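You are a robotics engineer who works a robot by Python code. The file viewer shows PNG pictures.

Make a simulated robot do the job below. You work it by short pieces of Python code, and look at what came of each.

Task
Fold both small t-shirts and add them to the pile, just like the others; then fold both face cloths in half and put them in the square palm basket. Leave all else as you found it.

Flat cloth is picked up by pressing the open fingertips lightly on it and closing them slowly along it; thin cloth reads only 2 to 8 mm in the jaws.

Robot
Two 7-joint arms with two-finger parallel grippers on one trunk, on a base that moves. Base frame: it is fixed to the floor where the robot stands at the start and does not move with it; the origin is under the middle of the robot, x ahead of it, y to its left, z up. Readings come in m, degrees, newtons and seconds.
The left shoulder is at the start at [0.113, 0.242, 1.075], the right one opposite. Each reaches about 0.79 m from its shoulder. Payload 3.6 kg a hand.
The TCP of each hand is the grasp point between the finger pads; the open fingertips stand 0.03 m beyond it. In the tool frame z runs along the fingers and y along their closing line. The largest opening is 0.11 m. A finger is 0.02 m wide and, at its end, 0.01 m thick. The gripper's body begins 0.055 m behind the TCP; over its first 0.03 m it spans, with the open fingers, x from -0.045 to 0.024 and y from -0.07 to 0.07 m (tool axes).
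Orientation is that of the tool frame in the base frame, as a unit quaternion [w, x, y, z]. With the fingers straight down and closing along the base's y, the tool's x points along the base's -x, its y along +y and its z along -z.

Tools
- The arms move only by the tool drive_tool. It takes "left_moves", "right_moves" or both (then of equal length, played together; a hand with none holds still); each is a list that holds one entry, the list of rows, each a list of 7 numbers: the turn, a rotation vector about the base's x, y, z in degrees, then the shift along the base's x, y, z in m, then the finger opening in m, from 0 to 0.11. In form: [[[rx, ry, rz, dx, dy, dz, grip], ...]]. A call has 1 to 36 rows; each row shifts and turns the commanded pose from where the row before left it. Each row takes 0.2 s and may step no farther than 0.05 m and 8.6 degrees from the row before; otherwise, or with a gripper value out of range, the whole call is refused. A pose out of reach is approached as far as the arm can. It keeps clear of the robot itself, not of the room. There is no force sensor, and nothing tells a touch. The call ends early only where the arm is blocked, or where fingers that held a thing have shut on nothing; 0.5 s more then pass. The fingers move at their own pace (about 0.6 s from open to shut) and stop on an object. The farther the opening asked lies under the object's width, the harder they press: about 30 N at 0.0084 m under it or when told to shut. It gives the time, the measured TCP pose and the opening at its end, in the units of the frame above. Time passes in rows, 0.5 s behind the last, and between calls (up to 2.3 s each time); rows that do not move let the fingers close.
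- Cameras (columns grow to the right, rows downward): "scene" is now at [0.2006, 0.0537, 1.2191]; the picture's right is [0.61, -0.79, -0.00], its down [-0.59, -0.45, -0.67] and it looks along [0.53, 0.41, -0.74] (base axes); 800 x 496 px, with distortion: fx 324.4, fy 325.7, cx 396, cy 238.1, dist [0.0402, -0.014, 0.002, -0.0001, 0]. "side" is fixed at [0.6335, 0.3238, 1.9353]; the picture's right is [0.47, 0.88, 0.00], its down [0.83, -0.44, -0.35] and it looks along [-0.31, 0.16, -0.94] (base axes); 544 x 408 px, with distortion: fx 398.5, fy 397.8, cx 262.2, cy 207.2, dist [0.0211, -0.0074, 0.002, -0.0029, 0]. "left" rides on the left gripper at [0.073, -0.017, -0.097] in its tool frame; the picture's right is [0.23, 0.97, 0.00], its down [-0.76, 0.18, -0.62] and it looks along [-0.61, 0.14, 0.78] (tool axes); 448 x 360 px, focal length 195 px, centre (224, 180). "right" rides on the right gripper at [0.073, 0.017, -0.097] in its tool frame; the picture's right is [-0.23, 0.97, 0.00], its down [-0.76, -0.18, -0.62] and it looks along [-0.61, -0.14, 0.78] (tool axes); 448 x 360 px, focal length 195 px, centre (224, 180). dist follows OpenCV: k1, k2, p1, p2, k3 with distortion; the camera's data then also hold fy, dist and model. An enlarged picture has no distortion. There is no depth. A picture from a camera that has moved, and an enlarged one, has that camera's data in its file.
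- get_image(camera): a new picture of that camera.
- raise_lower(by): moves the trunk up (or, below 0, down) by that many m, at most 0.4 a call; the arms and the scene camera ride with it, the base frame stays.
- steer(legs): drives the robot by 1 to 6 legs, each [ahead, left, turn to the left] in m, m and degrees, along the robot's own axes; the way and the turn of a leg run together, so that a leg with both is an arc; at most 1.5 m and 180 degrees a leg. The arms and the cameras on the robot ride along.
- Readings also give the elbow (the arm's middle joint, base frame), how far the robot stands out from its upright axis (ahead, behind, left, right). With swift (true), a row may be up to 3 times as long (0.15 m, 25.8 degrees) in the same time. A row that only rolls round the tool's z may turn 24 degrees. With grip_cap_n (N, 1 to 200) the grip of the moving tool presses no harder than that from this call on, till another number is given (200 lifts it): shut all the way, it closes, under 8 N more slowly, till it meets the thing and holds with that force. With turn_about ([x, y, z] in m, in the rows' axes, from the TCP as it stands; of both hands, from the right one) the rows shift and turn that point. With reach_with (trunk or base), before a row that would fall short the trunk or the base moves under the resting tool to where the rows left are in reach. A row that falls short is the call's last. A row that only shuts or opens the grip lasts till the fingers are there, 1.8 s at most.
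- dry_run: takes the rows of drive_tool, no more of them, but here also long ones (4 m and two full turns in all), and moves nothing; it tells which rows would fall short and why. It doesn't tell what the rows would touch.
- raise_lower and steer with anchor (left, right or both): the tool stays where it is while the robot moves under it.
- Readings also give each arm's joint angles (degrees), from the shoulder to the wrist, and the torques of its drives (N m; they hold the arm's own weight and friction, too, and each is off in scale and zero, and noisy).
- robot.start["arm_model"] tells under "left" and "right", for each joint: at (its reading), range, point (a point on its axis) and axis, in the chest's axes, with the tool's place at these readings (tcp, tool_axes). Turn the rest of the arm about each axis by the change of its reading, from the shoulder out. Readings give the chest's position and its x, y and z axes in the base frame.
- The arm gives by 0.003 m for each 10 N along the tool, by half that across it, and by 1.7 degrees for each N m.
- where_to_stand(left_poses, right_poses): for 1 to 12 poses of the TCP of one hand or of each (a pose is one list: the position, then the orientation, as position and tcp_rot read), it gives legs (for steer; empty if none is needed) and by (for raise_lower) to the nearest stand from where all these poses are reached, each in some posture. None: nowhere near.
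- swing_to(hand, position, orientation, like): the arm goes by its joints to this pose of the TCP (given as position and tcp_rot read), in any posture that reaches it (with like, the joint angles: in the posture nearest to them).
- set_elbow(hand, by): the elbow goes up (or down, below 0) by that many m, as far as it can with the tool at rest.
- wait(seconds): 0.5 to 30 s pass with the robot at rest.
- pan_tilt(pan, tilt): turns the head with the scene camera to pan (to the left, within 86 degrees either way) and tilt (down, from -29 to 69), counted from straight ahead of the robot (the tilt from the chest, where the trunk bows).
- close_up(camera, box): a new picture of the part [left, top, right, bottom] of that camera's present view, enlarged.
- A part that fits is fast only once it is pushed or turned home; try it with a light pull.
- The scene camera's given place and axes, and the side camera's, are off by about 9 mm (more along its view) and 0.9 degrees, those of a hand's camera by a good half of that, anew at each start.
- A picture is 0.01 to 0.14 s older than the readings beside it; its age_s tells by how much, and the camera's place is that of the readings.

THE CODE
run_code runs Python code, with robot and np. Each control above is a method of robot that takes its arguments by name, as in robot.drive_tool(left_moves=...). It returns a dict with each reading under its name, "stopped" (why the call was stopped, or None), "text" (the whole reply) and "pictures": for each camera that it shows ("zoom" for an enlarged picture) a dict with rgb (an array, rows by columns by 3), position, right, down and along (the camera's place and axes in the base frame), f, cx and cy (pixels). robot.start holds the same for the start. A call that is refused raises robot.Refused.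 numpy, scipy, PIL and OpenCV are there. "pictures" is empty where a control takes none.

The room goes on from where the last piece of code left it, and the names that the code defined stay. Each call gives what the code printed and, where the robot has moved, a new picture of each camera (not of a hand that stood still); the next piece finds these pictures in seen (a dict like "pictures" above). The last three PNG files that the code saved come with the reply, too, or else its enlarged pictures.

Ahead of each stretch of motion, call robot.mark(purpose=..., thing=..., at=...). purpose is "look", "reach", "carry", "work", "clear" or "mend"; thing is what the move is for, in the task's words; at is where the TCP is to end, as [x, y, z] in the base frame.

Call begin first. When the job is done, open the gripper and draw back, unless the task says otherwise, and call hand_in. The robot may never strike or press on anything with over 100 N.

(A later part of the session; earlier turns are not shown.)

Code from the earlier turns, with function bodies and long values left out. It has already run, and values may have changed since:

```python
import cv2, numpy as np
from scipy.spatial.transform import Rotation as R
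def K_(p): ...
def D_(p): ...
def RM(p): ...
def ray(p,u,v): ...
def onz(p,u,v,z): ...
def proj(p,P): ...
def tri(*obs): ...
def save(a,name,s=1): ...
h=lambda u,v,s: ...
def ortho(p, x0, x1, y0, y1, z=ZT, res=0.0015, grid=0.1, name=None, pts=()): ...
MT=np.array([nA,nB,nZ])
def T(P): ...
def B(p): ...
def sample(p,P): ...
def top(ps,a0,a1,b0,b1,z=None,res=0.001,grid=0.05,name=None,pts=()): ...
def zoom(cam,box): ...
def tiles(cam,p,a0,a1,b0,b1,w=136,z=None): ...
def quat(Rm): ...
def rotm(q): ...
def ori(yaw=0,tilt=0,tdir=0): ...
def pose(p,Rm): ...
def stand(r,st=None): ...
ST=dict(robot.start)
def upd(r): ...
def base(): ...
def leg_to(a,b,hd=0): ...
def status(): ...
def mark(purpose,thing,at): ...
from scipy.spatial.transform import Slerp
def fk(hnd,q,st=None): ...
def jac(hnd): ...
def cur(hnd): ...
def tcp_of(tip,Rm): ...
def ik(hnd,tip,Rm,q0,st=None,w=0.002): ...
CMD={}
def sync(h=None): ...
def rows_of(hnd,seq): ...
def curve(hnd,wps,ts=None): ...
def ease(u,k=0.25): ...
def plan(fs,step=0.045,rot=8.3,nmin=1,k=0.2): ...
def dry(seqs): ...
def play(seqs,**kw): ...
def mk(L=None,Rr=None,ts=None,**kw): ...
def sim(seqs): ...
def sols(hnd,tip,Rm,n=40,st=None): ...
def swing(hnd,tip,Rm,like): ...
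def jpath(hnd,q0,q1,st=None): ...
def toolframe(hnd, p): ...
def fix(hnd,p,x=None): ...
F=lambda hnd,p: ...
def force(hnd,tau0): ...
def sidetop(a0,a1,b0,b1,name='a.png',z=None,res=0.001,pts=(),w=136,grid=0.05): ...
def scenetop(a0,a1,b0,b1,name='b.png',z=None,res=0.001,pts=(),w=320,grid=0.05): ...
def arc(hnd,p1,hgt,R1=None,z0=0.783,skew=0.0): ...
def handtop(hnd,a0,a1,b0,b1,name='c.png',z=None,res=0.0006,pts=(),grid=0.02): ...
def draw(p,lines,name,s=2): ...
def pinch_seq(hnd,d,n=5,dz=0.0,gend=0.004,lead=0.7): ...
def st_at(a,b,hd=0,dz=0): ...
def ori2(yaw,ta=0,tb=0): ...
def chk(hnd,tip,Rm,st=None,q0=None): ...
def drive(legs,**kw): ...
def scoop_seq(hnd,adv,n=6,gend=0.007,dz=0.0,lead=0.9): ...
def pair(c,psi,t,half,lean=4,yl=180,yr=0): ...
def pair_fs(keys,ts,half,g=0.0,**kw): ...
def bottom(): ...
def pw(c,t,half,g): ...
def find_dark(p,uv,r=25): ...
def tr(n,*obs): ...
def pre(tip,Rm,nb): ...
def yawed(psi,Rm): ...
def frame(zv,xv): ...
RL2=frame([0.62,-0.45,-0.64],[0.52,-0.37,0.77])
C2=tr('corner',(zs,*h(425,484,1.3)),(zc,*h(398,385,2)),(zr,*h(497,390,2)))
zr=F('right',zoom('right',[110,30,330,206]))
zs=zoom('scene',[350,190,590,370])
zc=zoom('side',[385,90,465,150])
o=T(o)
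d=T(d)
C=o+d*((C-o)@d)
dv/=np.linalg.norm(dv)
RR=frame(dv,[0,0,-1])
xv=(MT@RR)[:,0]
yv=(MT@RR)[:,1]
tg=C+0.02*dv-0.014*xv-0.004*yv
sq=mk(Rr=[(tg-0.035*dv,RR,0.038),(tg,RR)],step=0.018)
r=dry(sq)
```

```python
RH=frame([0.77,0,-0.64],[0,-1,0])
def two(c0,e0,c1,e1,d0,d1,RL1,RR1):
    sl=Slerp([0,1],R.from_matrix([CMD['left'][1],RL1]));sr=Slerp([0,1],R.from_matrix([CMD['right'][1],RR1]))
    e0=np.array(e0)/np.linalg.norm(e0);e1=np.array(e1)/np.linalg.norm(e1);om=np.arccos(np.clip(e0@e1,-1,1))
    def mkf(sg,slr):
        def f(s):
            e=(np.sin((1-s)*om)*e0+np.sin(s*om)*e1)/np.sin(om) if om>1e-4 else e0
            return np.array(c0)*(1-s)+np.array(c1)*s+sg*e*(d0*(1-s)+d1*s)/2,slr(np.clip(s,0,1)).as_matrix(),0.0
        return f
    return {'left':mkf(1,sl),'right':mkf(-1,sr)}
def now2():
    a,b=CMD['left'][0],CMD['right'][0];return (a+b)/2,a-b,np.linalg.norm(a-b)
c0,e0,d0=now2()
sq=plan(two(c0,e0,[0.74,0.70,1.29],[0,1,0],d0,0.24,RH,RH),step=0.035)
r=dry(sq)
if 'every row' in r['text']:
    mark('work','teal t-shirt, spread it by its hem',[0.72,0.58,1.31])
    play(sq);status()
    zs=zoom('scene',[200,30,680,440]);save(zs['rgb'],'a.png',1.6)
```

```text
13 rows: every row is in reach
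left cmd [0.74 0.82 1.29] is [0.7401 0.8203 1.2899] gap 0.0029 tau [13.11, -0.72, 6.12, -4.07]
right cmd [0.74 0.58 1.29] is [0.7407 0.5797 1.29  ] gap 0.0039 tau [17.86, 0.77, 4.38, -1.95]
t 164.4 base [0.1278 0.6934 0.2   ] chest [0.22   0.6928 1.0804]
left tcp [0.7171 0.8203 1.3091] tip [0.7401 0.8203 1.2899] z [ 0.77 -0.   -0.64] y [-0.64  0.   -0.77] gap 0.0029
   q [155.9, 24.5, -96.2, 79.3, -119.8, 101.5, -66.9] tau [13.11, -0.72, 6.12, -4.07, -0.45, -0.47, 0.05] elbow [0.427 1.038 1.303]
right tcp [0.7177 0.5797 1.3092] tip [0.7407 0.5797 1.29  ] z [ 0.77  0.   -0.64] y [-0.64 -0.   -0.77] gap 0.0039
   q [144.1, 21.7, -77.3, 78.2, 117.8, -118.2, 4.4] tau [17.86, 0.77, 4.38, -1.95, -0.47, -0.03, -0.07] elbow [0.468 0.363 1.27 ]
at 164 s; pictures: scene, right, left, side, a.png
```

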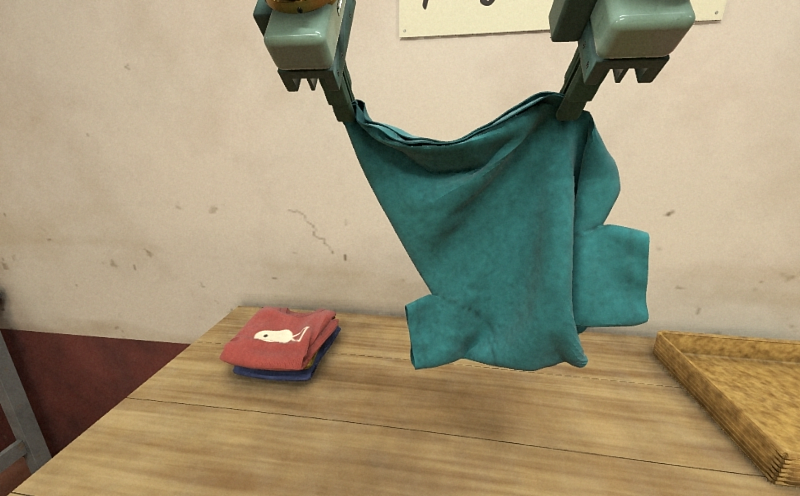

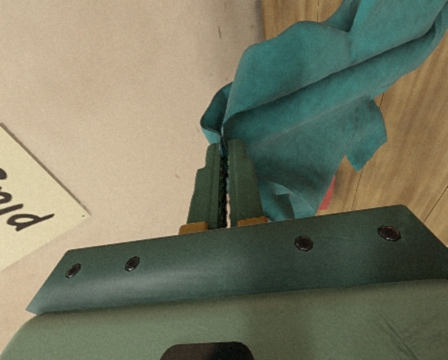

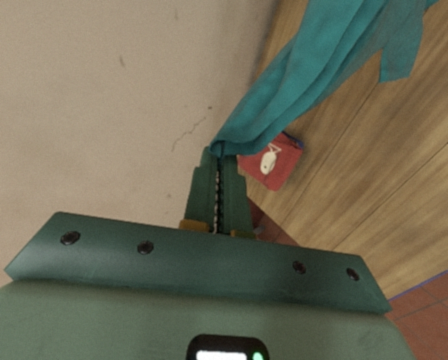

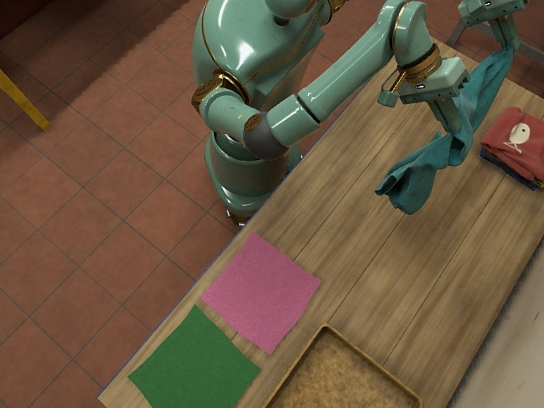

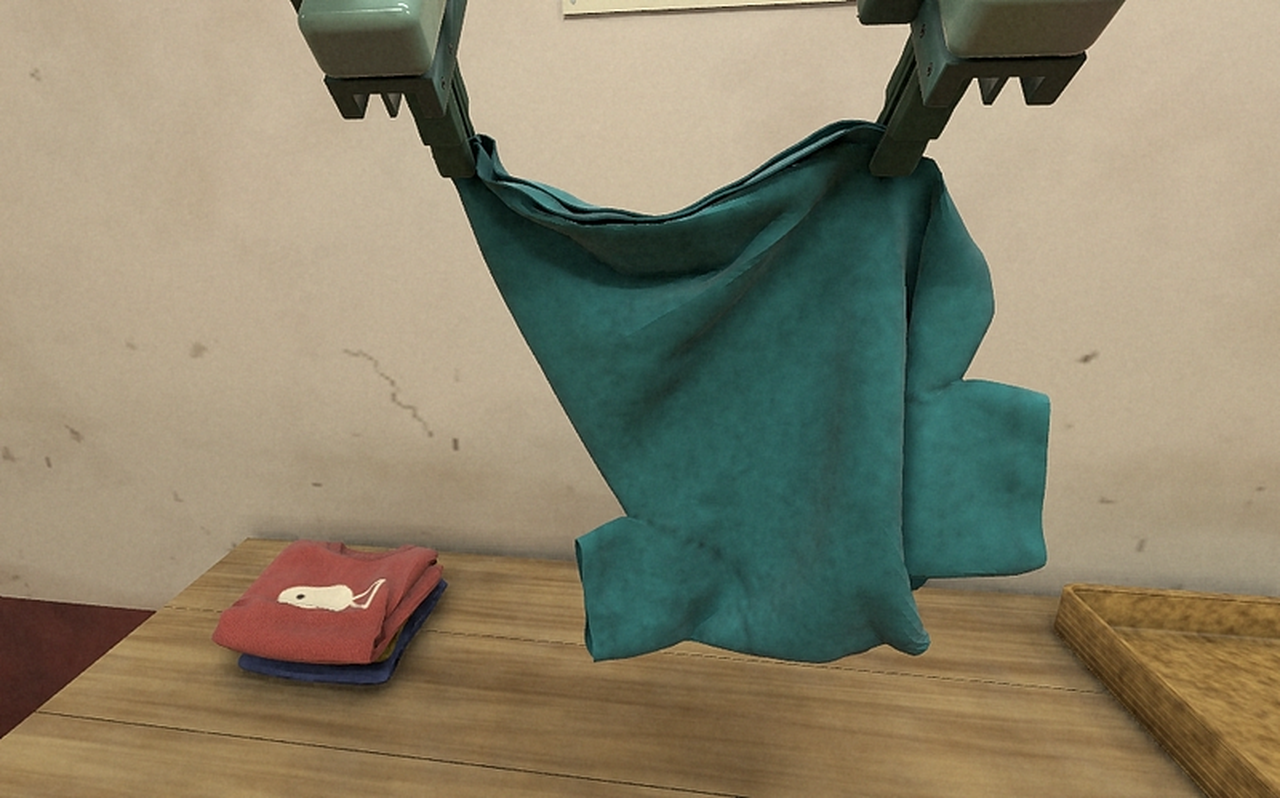

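```python
zs=zoom('scene',[200,30,680,440]);save(zs['rgb'],'a.png',1.4)
save(zoom('scene',[510,60,650,180])['rgb'],'b.png',1.3)
save(zoom('right',[170,0,400,200])['rgb'],'c.png',2)
```

```text
at 167 s; pictures: a.png, b.png, c.png
```

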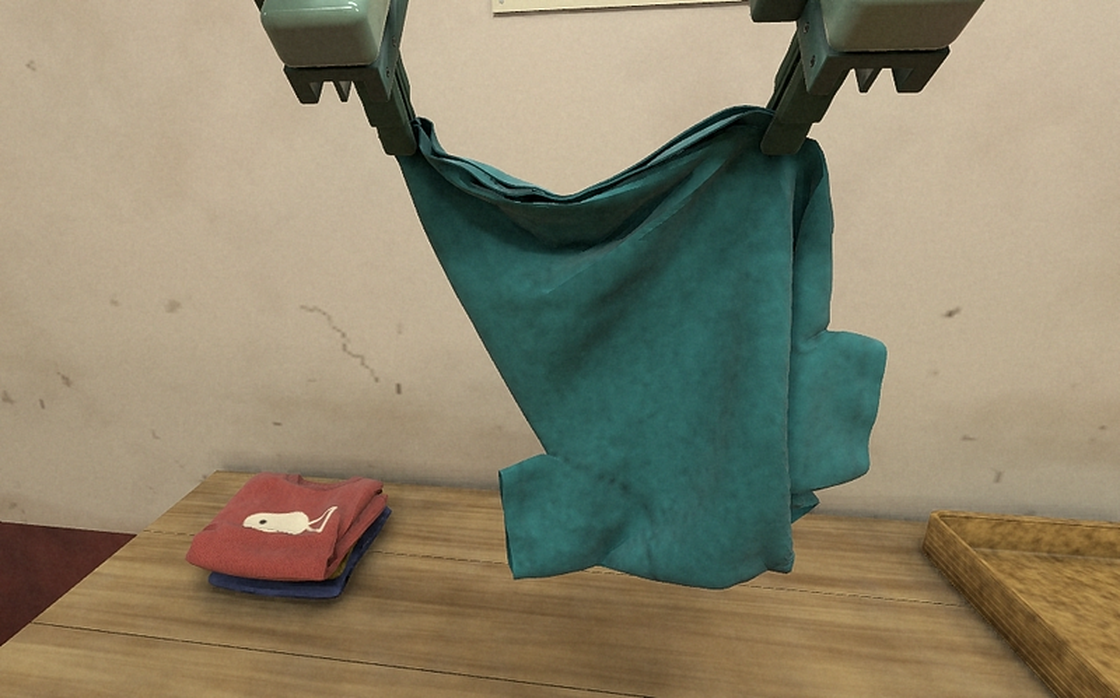

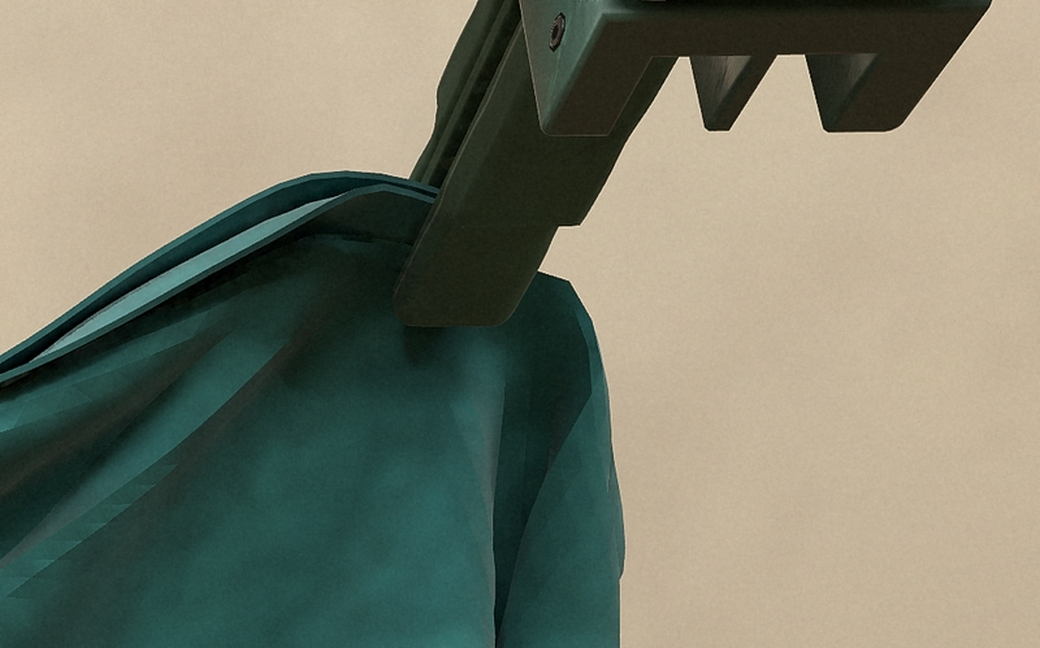

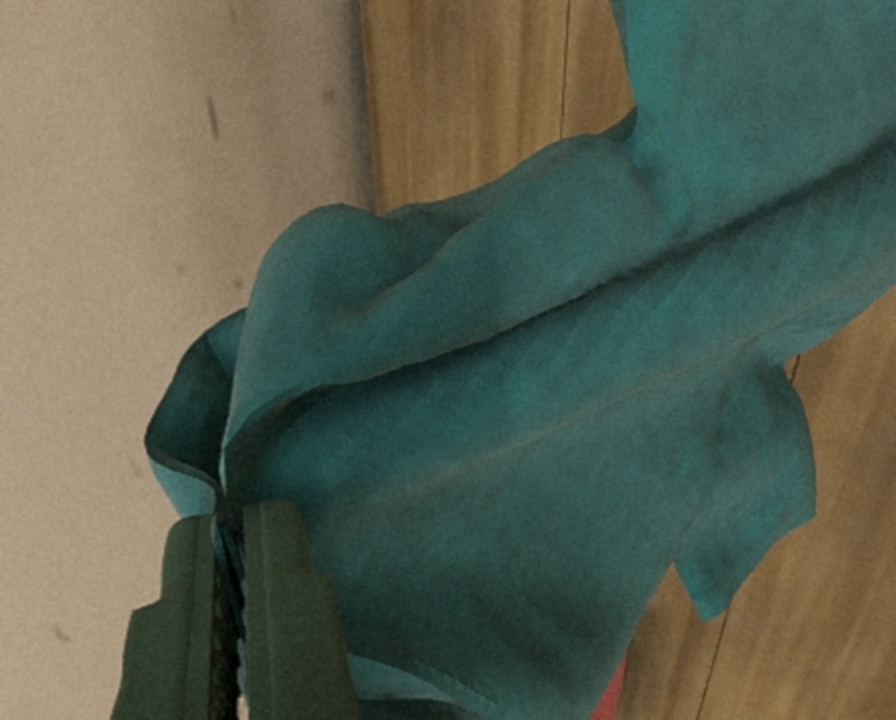

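```python
mark('mend','teal t-shirt, free the nipped fold',[0.72,0.535,1.31])
RR=frame([0.55,0.6,-0.58],[0.45,-0.8,-0.4])
sq=mk(Rr=[([0.738,0.572,1.29],RR),([0.735,0.548,1.292],RR)],ts=[5,10],step=0.008)
r=dry(sq)
if 'every row' in r['text']:
    play(sq,grip_cap_n=3);status()
    zs=zoom('scene',[200,30,680,440]);save(zs['rgb'],'a.png',1.4);save(zoom('right',[170,0,400,200])['rgb'],'c.png',1.6)
```

```text
12 rows: every row is in reach
right cmd [0.735 0.548 1.292] is [0.7357 0.5482 1.2919] gap 0.0042 tau [18.54, -1.35, 4.32, -0.14]
t 169.7 base [0.1278 0.6934 0.2   ] chest [0.22   0.6928 1.0804]
left tcp [0.7169 0.8203 1.3093] tip [0.74   0.8202 1.2901] z [ 0.77 -0.   -0.64] y [-0.64 -0.   -0.77] gap 0.0029
   q [155.9, 24.5, -96.1, 79.3, -119.8, 101.5, -66.8] tau [12.94, 0.17, 5.57, -3.3, -0.58, -0.51, 0.01] elbow [0.427 1.038 1.303]
right tcp [0.7192 0.5302 1.3093] tip [0.7357 0.5482 1.2919] z [ 0.55  0.6  -0.58] y [-0.7  -0.04 -0.71] gap 0.0042
   q [127.9, 35.0, -55.1, 75.4, 130.2, -103.5, -25.2] tau [18.54, -1.35, 4.32, -0.14, -0.04, 0.37, -0.08] elbow [0.48  0.292 1.196]
at 170 s; pictures: scene, right, side, a.png, c.png
```

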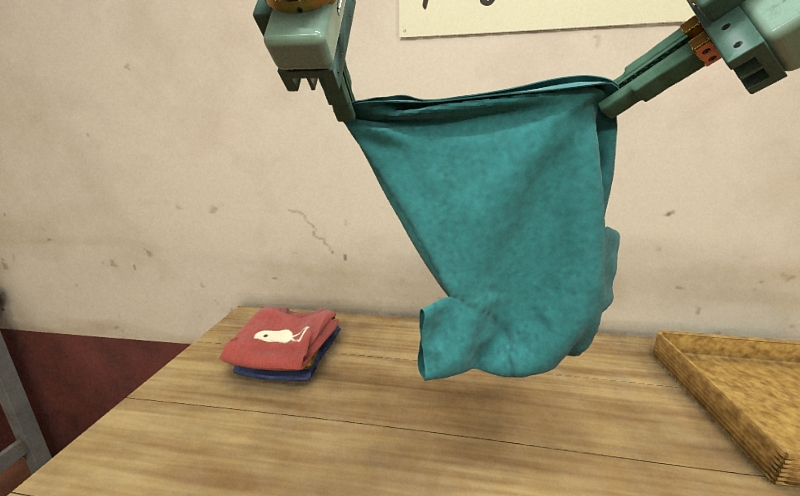

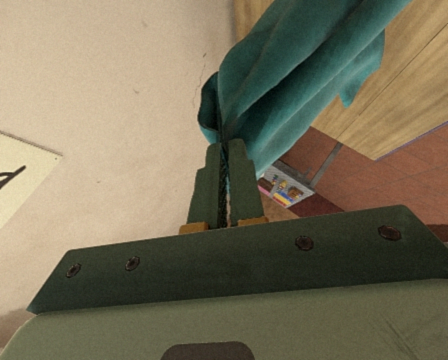

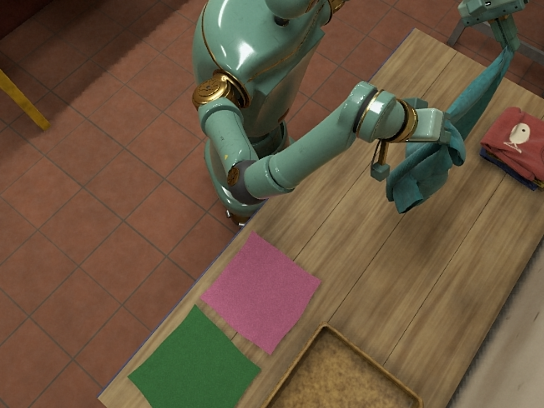

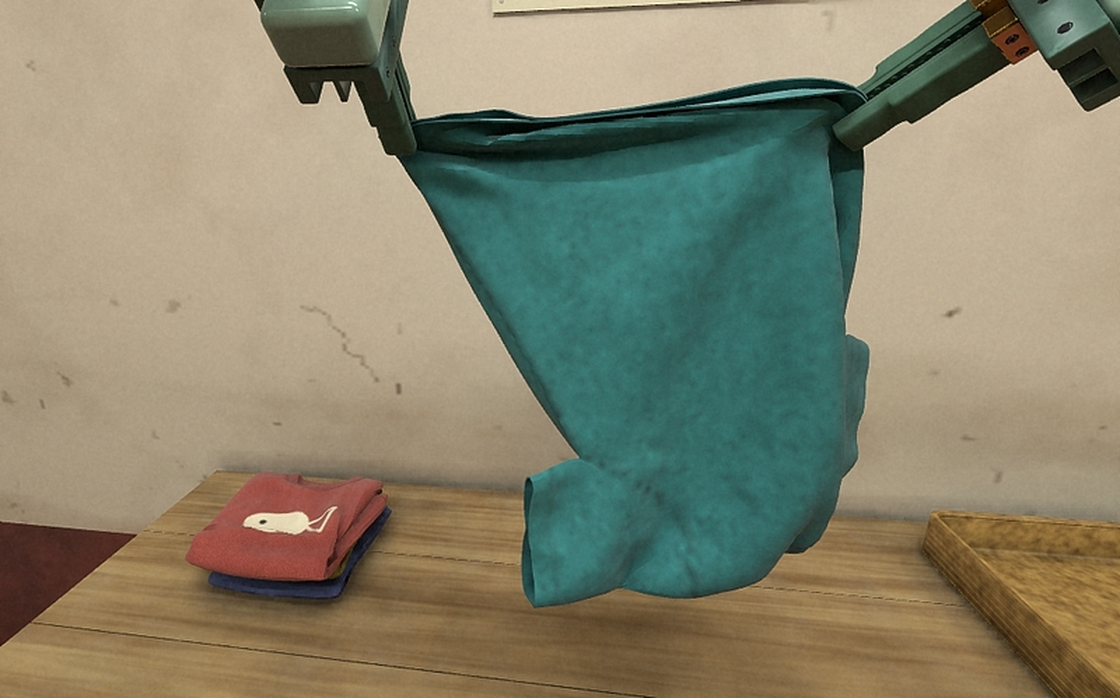

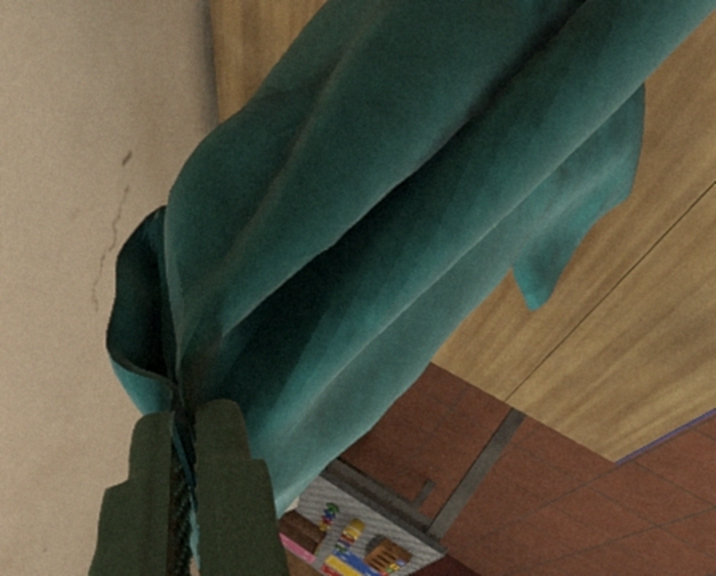

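```python
sq=mk(Rr=[([0.733,0.533,1.293],RR)],step=0.004)
play(sq,grip_cap_n=1);status()
zs=zoom('scene',[200,30,680,440]);save(zs['rgb'],'a.png',1.4);save(zoom('right',[170,0,400,200])['rgb'],'c.png',1.6)
```

```text
right cmd [0.733 0.533 1.293] is [0.7339 0.5337 1.2925] gap 0.0043 tau [19.0, -1.54, 4.57, 0.2]
t 172.4 base [0.1278 0.6934 0.2   ] chest [0.22   0.6927 1.0804]
left tcp [0.717  0.8201 1.3093] tip [0.74   0.82   1.2901] z [ 0.77 -0.   -0.64] y [-0.64 -0.   -0.77] gap 0.0029
   q [155.9, 24.5, -96.1, 79.3, -119.8, 101.5, -66.8] tau [12.77, 0.65, 5.15, -3.68, -0.69, -0.44, 0.01] elbow [0.427 1.038 1.303]
right tcp [0.7174 0.5157 1.31  ] tip [0.7339 0.5337 1.2925] z [ 0.55  0.6  -0.58] y [-0.71 -0.04 -0.71] gap 0.0043
   q [127.9, 36.5, -54.7, 75.2, 131.7, -104.8, -25.9] tau [19.0, -1.54, 4.57, 0.2, -0.01, 0.24, 0.04] elbow [0.476 0.285 1.194]
at 173 s; pictures: scene, right, side, a.png, c.png
```

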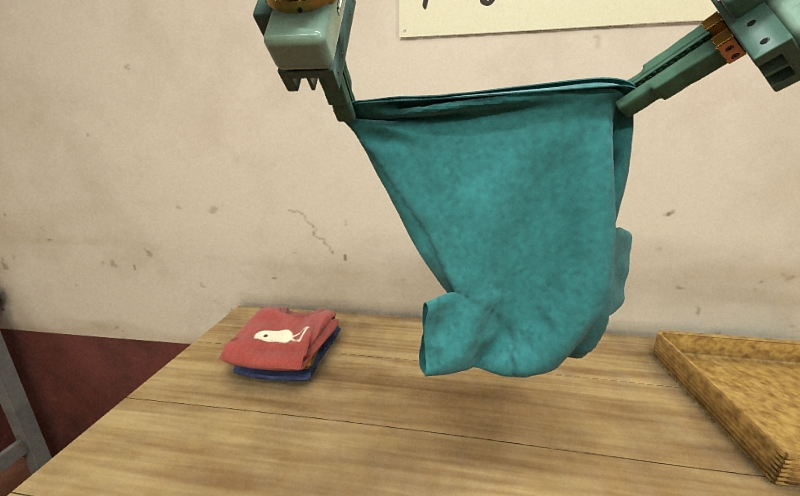

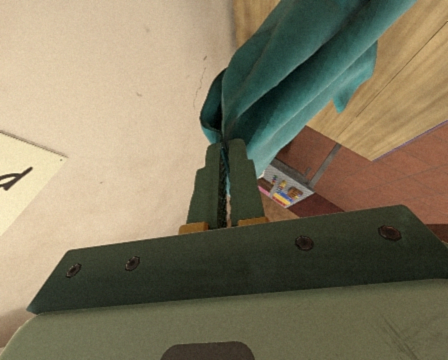

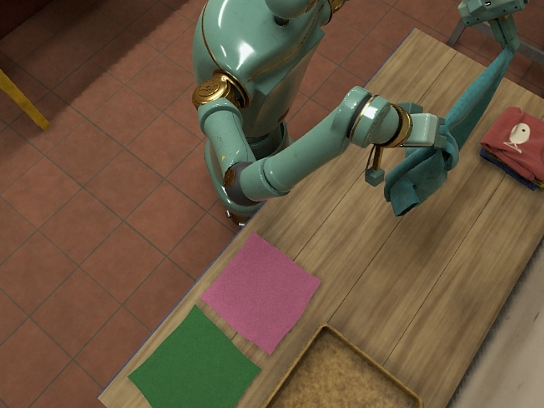

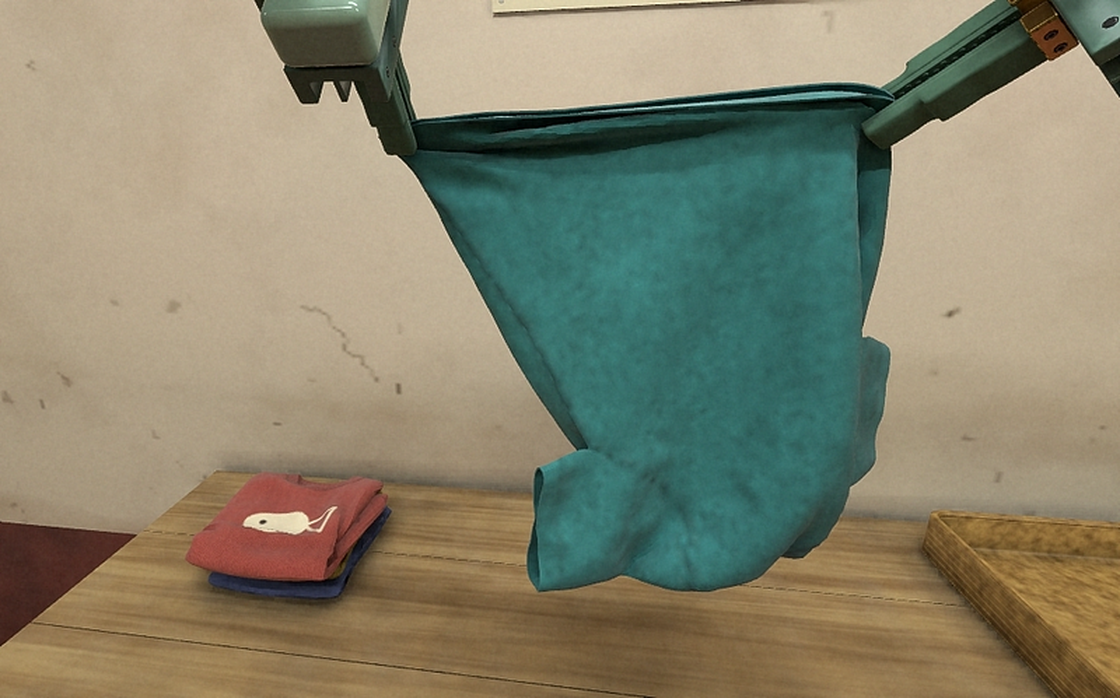

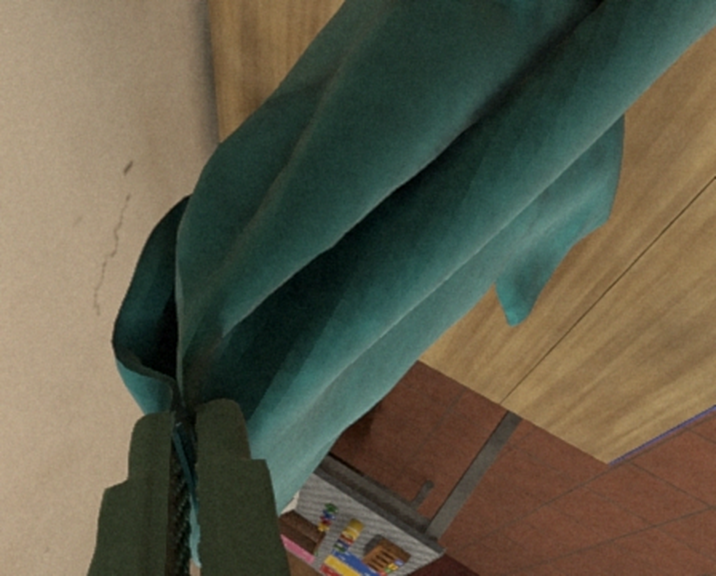

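```python
c0,e0,d0=now2()
dv=np.array([0.88,0.38,-0.28]);dv/=np.linalg.norm(dv);RR=frame(dv,[0,0,-1])
pl=np.array([0.70,0.778,1.35]);pr=np.array([0.70,0.69,1.105])
sq=plan(two(c0,e0,(pl+pr)/2,pl-pr,d0,np.linalg.norm(pl-pr),RL2,RR),step=0.035)
r=dry(sq)
if 'every row' in r['text']:
    mark('mend','teal t-shirt, grip the hem corner anew',pr)
    play(sq,grip_cap_n=200)
    play({'right':[(pr,RR,0.0)]*3+[(pr,RR,0.022)]*3})
    zr=F('right',zoom('right',[110,30,330,206]));save(zr['rgb'],'a.png',1.8);zc=zoom('side',[385,90,485,165]);save(zc['rgb'],'c.png',1.6)
```

```text
12 rows: every row is in reach
left cmd [0.7   0.778 1.35 ] is [0.7001 0.7789 1.3497] gap 0.0029 tau [13.07, -0.54, 5.68, -2.74]
right cmd [0.7   0.69  1.105] is [0.7001 0.6909 1.1046] gap 0.0033 tau [17.34, 0.2, 5.9, -0.72]
right cmd [0.7   0.69  1.105] is [0.7009 0.6904 1.1045] gap 0.0223 tau [17.74, -0.62, 5.87, -0.75]
at 178 s; pictures: scene, right, left, side, a.png, c.png
```

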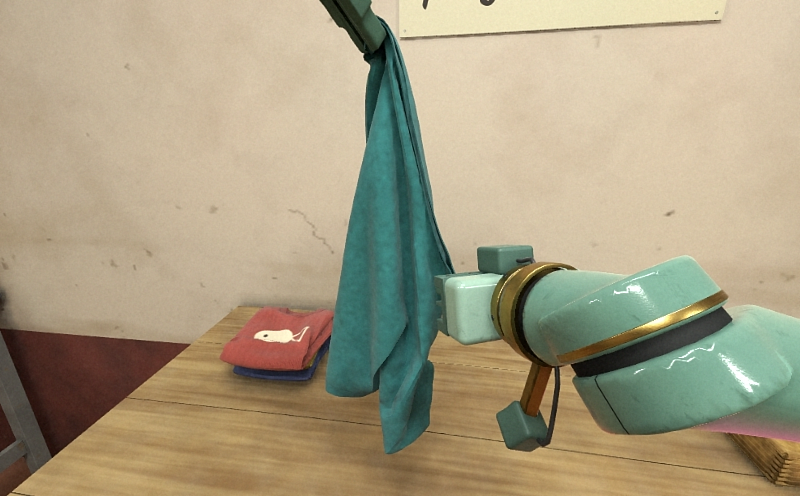

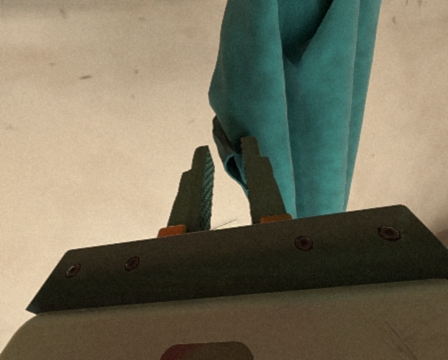

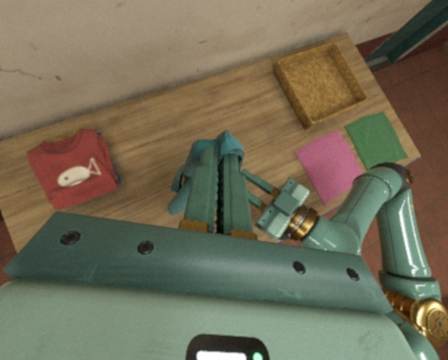

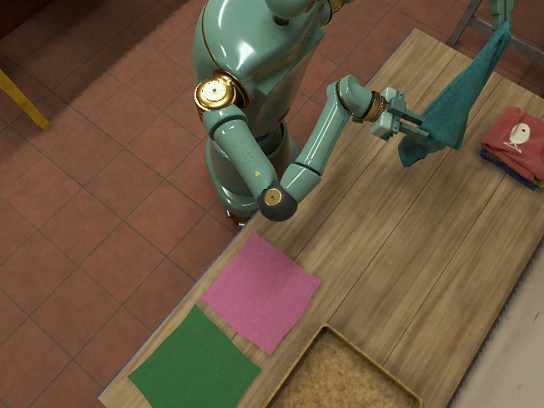

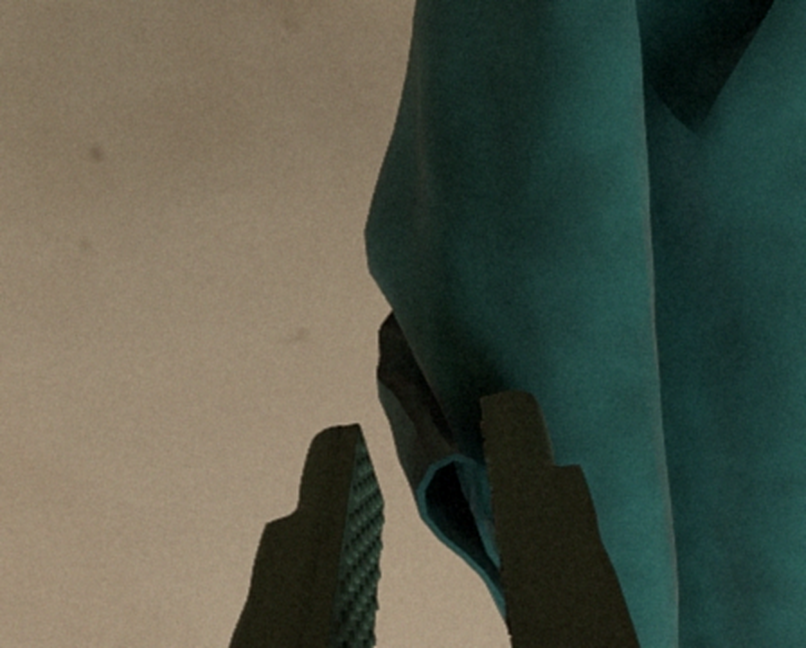

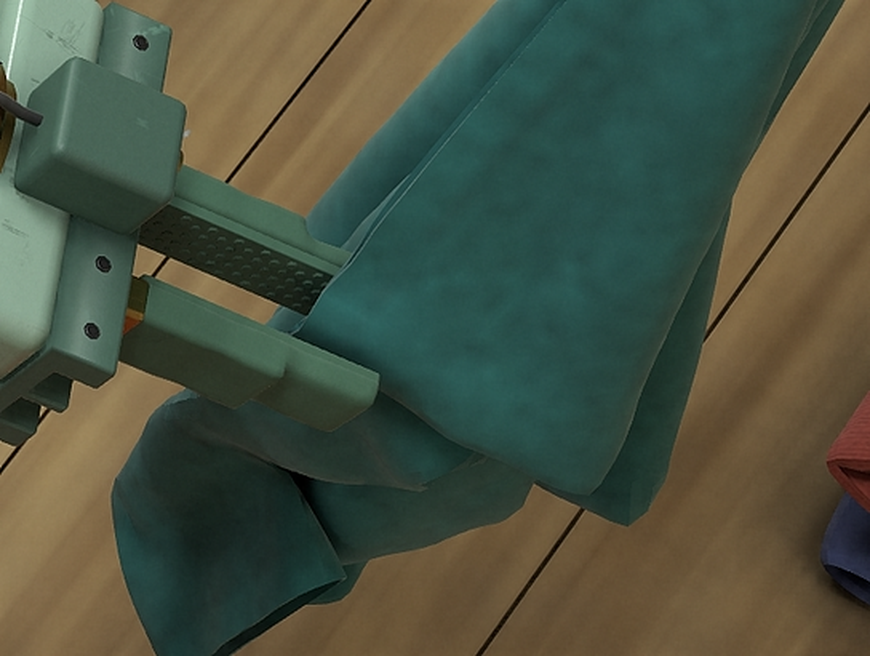

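```python
xv=(MT@RR)[:,0];yv=(MT@RR)[:,1]
p=pr-0.018*yv-0.005*dv+0.002*xv
sq=mk(Rr=[(p,RR,0.022)],step=0.005)
play(sq)
zr=F('right',zoom('right',[110,30,330,206]));save(zr['rgb'],'a.png',1.8);zc=zoom('side',[385,90,485,165]);save(zc['rgb'],'c.png',1.6)
```

```text
right cmd [0.7022 0.6713 1.1045] is [0.7025 0.6723 1.1044] gap 0.0223 tau [16.81, 0.19, 6.07, -0.15]
at 179 s; pictures: scene, right, side, a.png, c.png
```

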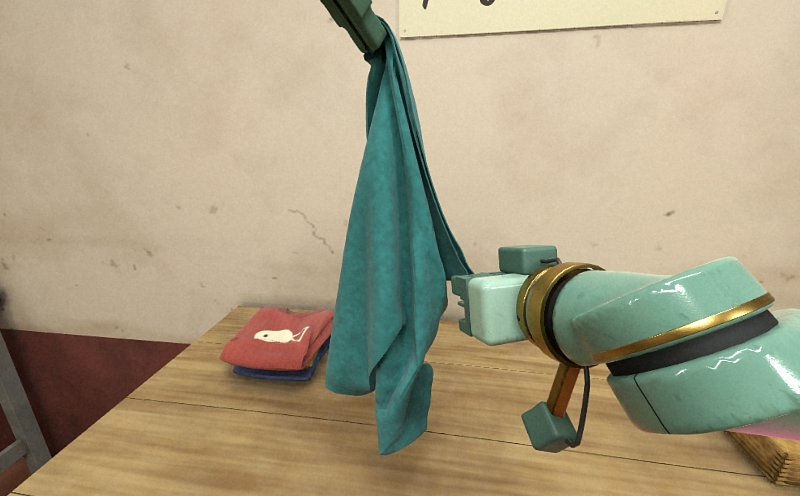

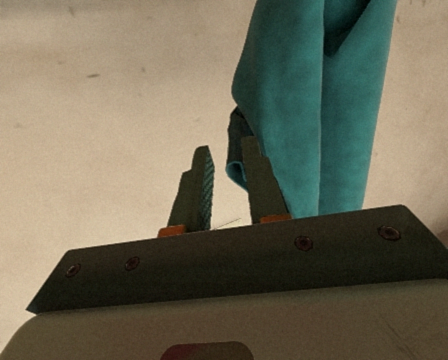

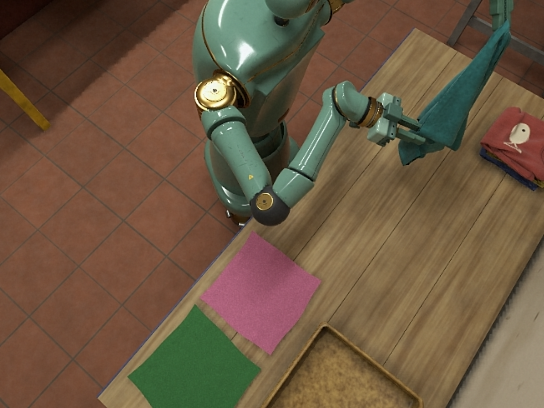

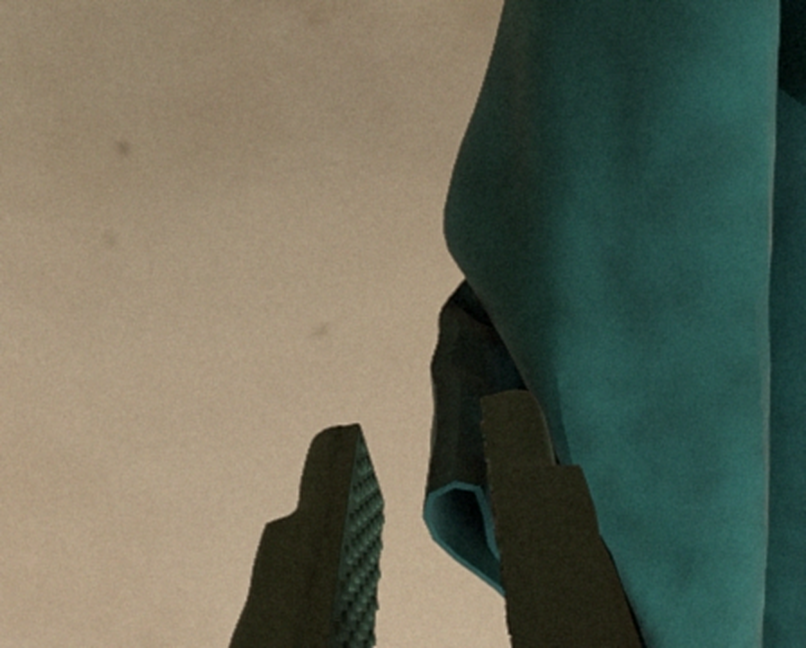

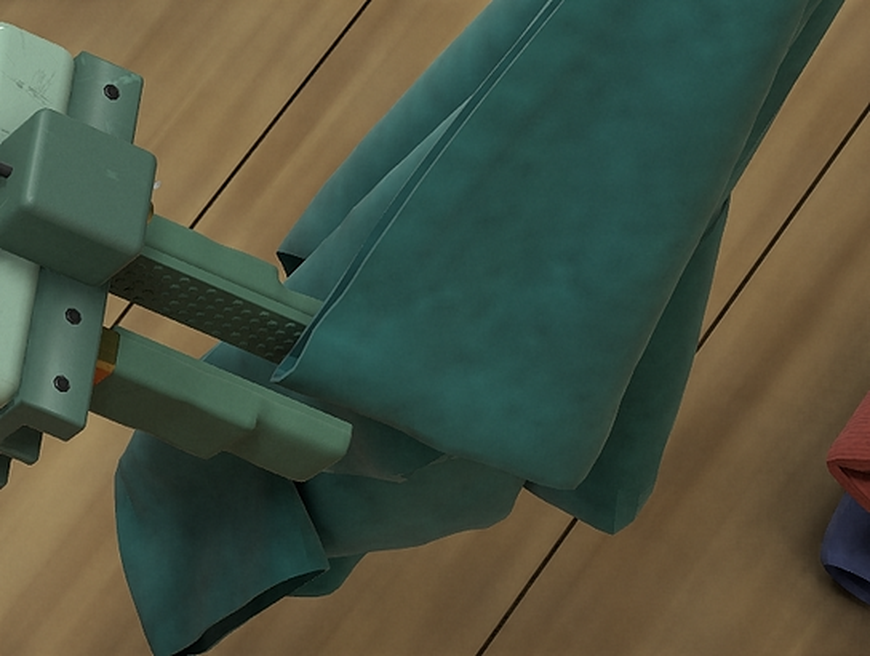

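```python
p=CMD['right'][0]
mark('work','teal t-shirt, spread it by its hem',[0.72,0.55,1.31])
play({'right':[(p,RR,0.0)]*3})
if 0.0015<ST['right_finger_gap']<0.008:
    c0,e0,d0=now2()
    sq=plan(two(c0,e0,[0.74,0.70,1.29],[0,1,0],d0,0.295,RH,RH),step=0.035)
    r=dry(sq)
    if 'every row' in r['text']:
        play(sq);status()
        zs=zoom('scene',[200,30,680,440]);save(zs['rgb'],'a.png',1.5)
```

```text
right cmd [0.7022 0.6713 1.1045] is [0.7026 0.6721 1.1042] gap 0.0025 tau [17.72, 0.45, 6.17, -0.72]
13 rows: every row is in reach
left cmd [0.74   0.8475 1.29  ] is [0.7402 0.8478 1.2895] gap 0.0029 tau [12.71, -0.25, 5.56, -3.76]
right cmd [0.74   0.5525 1.29  ] is [0.7411 0.5531 1.2896] gap 0.0025 tau [17.36, -0.44, 4.81, -1.37]
t 183.6 base [0.1278 0.6934 0.2   ] chest [0.2201 0.6929 1.0803]
left tcp [0.7172 0.8479 1.3087] tip [0.7402 0.8478 1.2895] z [ 0.77 -0.   -0.64] y [-0.64  0.   -0.77] gap 0.0029
   q [156.3, 28.5, -96.7, 81.3, -119.5, 101.1, -68.6] tau [12.71, -0.25, 5.56, -3.76, -0.66, -0.59, 0.08] elbow [0.422 1.058 1.298]
right tcp [0.718  0.5531 1.3088] tip [0.7411 0.5531 1.2896] z [ 0.77 -0.   -0.64] y [-0.64  0.01 -0.77] gap 0.0025
   q [139.5, 24.5, -70.1, 80.1, 117.0, -124.6, 5.5] tau [17.36, -0.44, 4.81, -1.37, -0.49, -0.1, -0.03] elbow [0.477 0.347 1.251]
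at 184 s; pictures: scene, right, left, side, a.png
```

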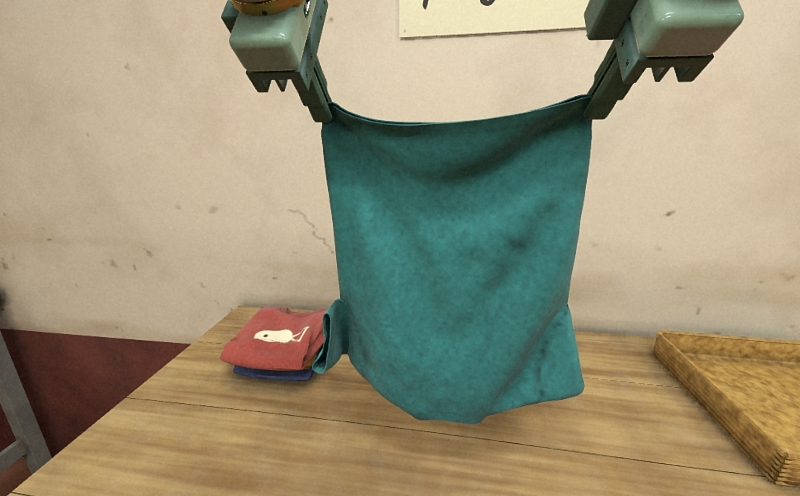

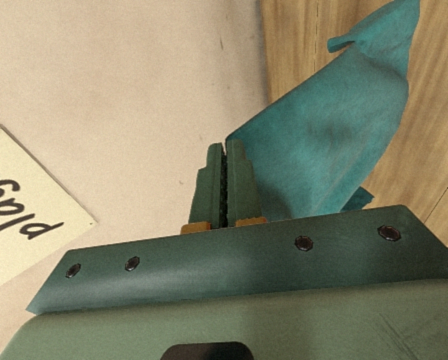

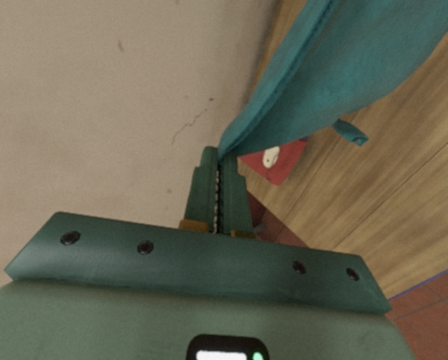

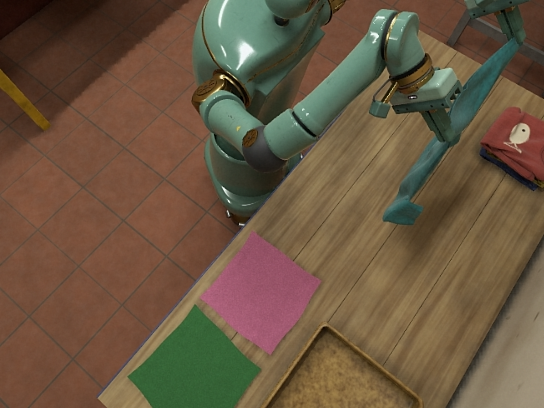

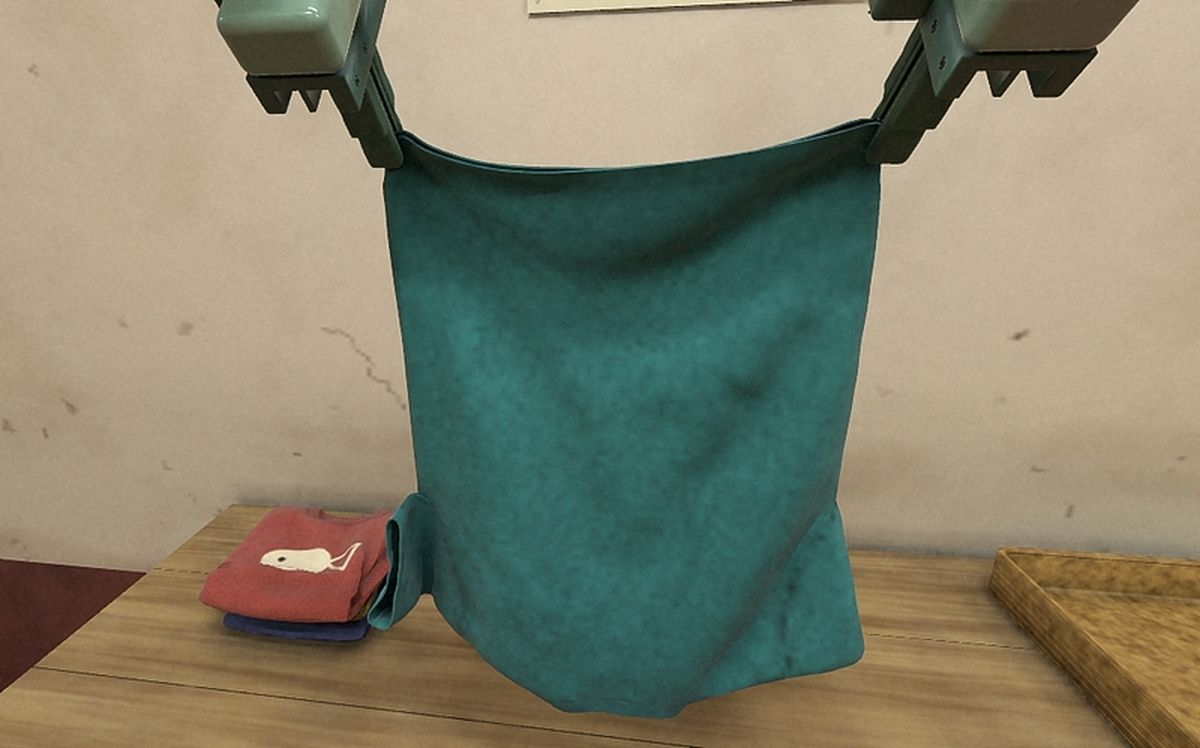

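```python
zs=zoom('scene',[260,240,640,460]);save(zs['rgb'],'a.png',1.5)
zc=zoom('side',[360,30,540,240]);save(zc['rgb'],'b.png',2)
save(zoom('right',[210,0,448,230])['rgb'],'c.png',1.8)
```

```text
at 187 s; pictures: a.png, b.png, c.png
```

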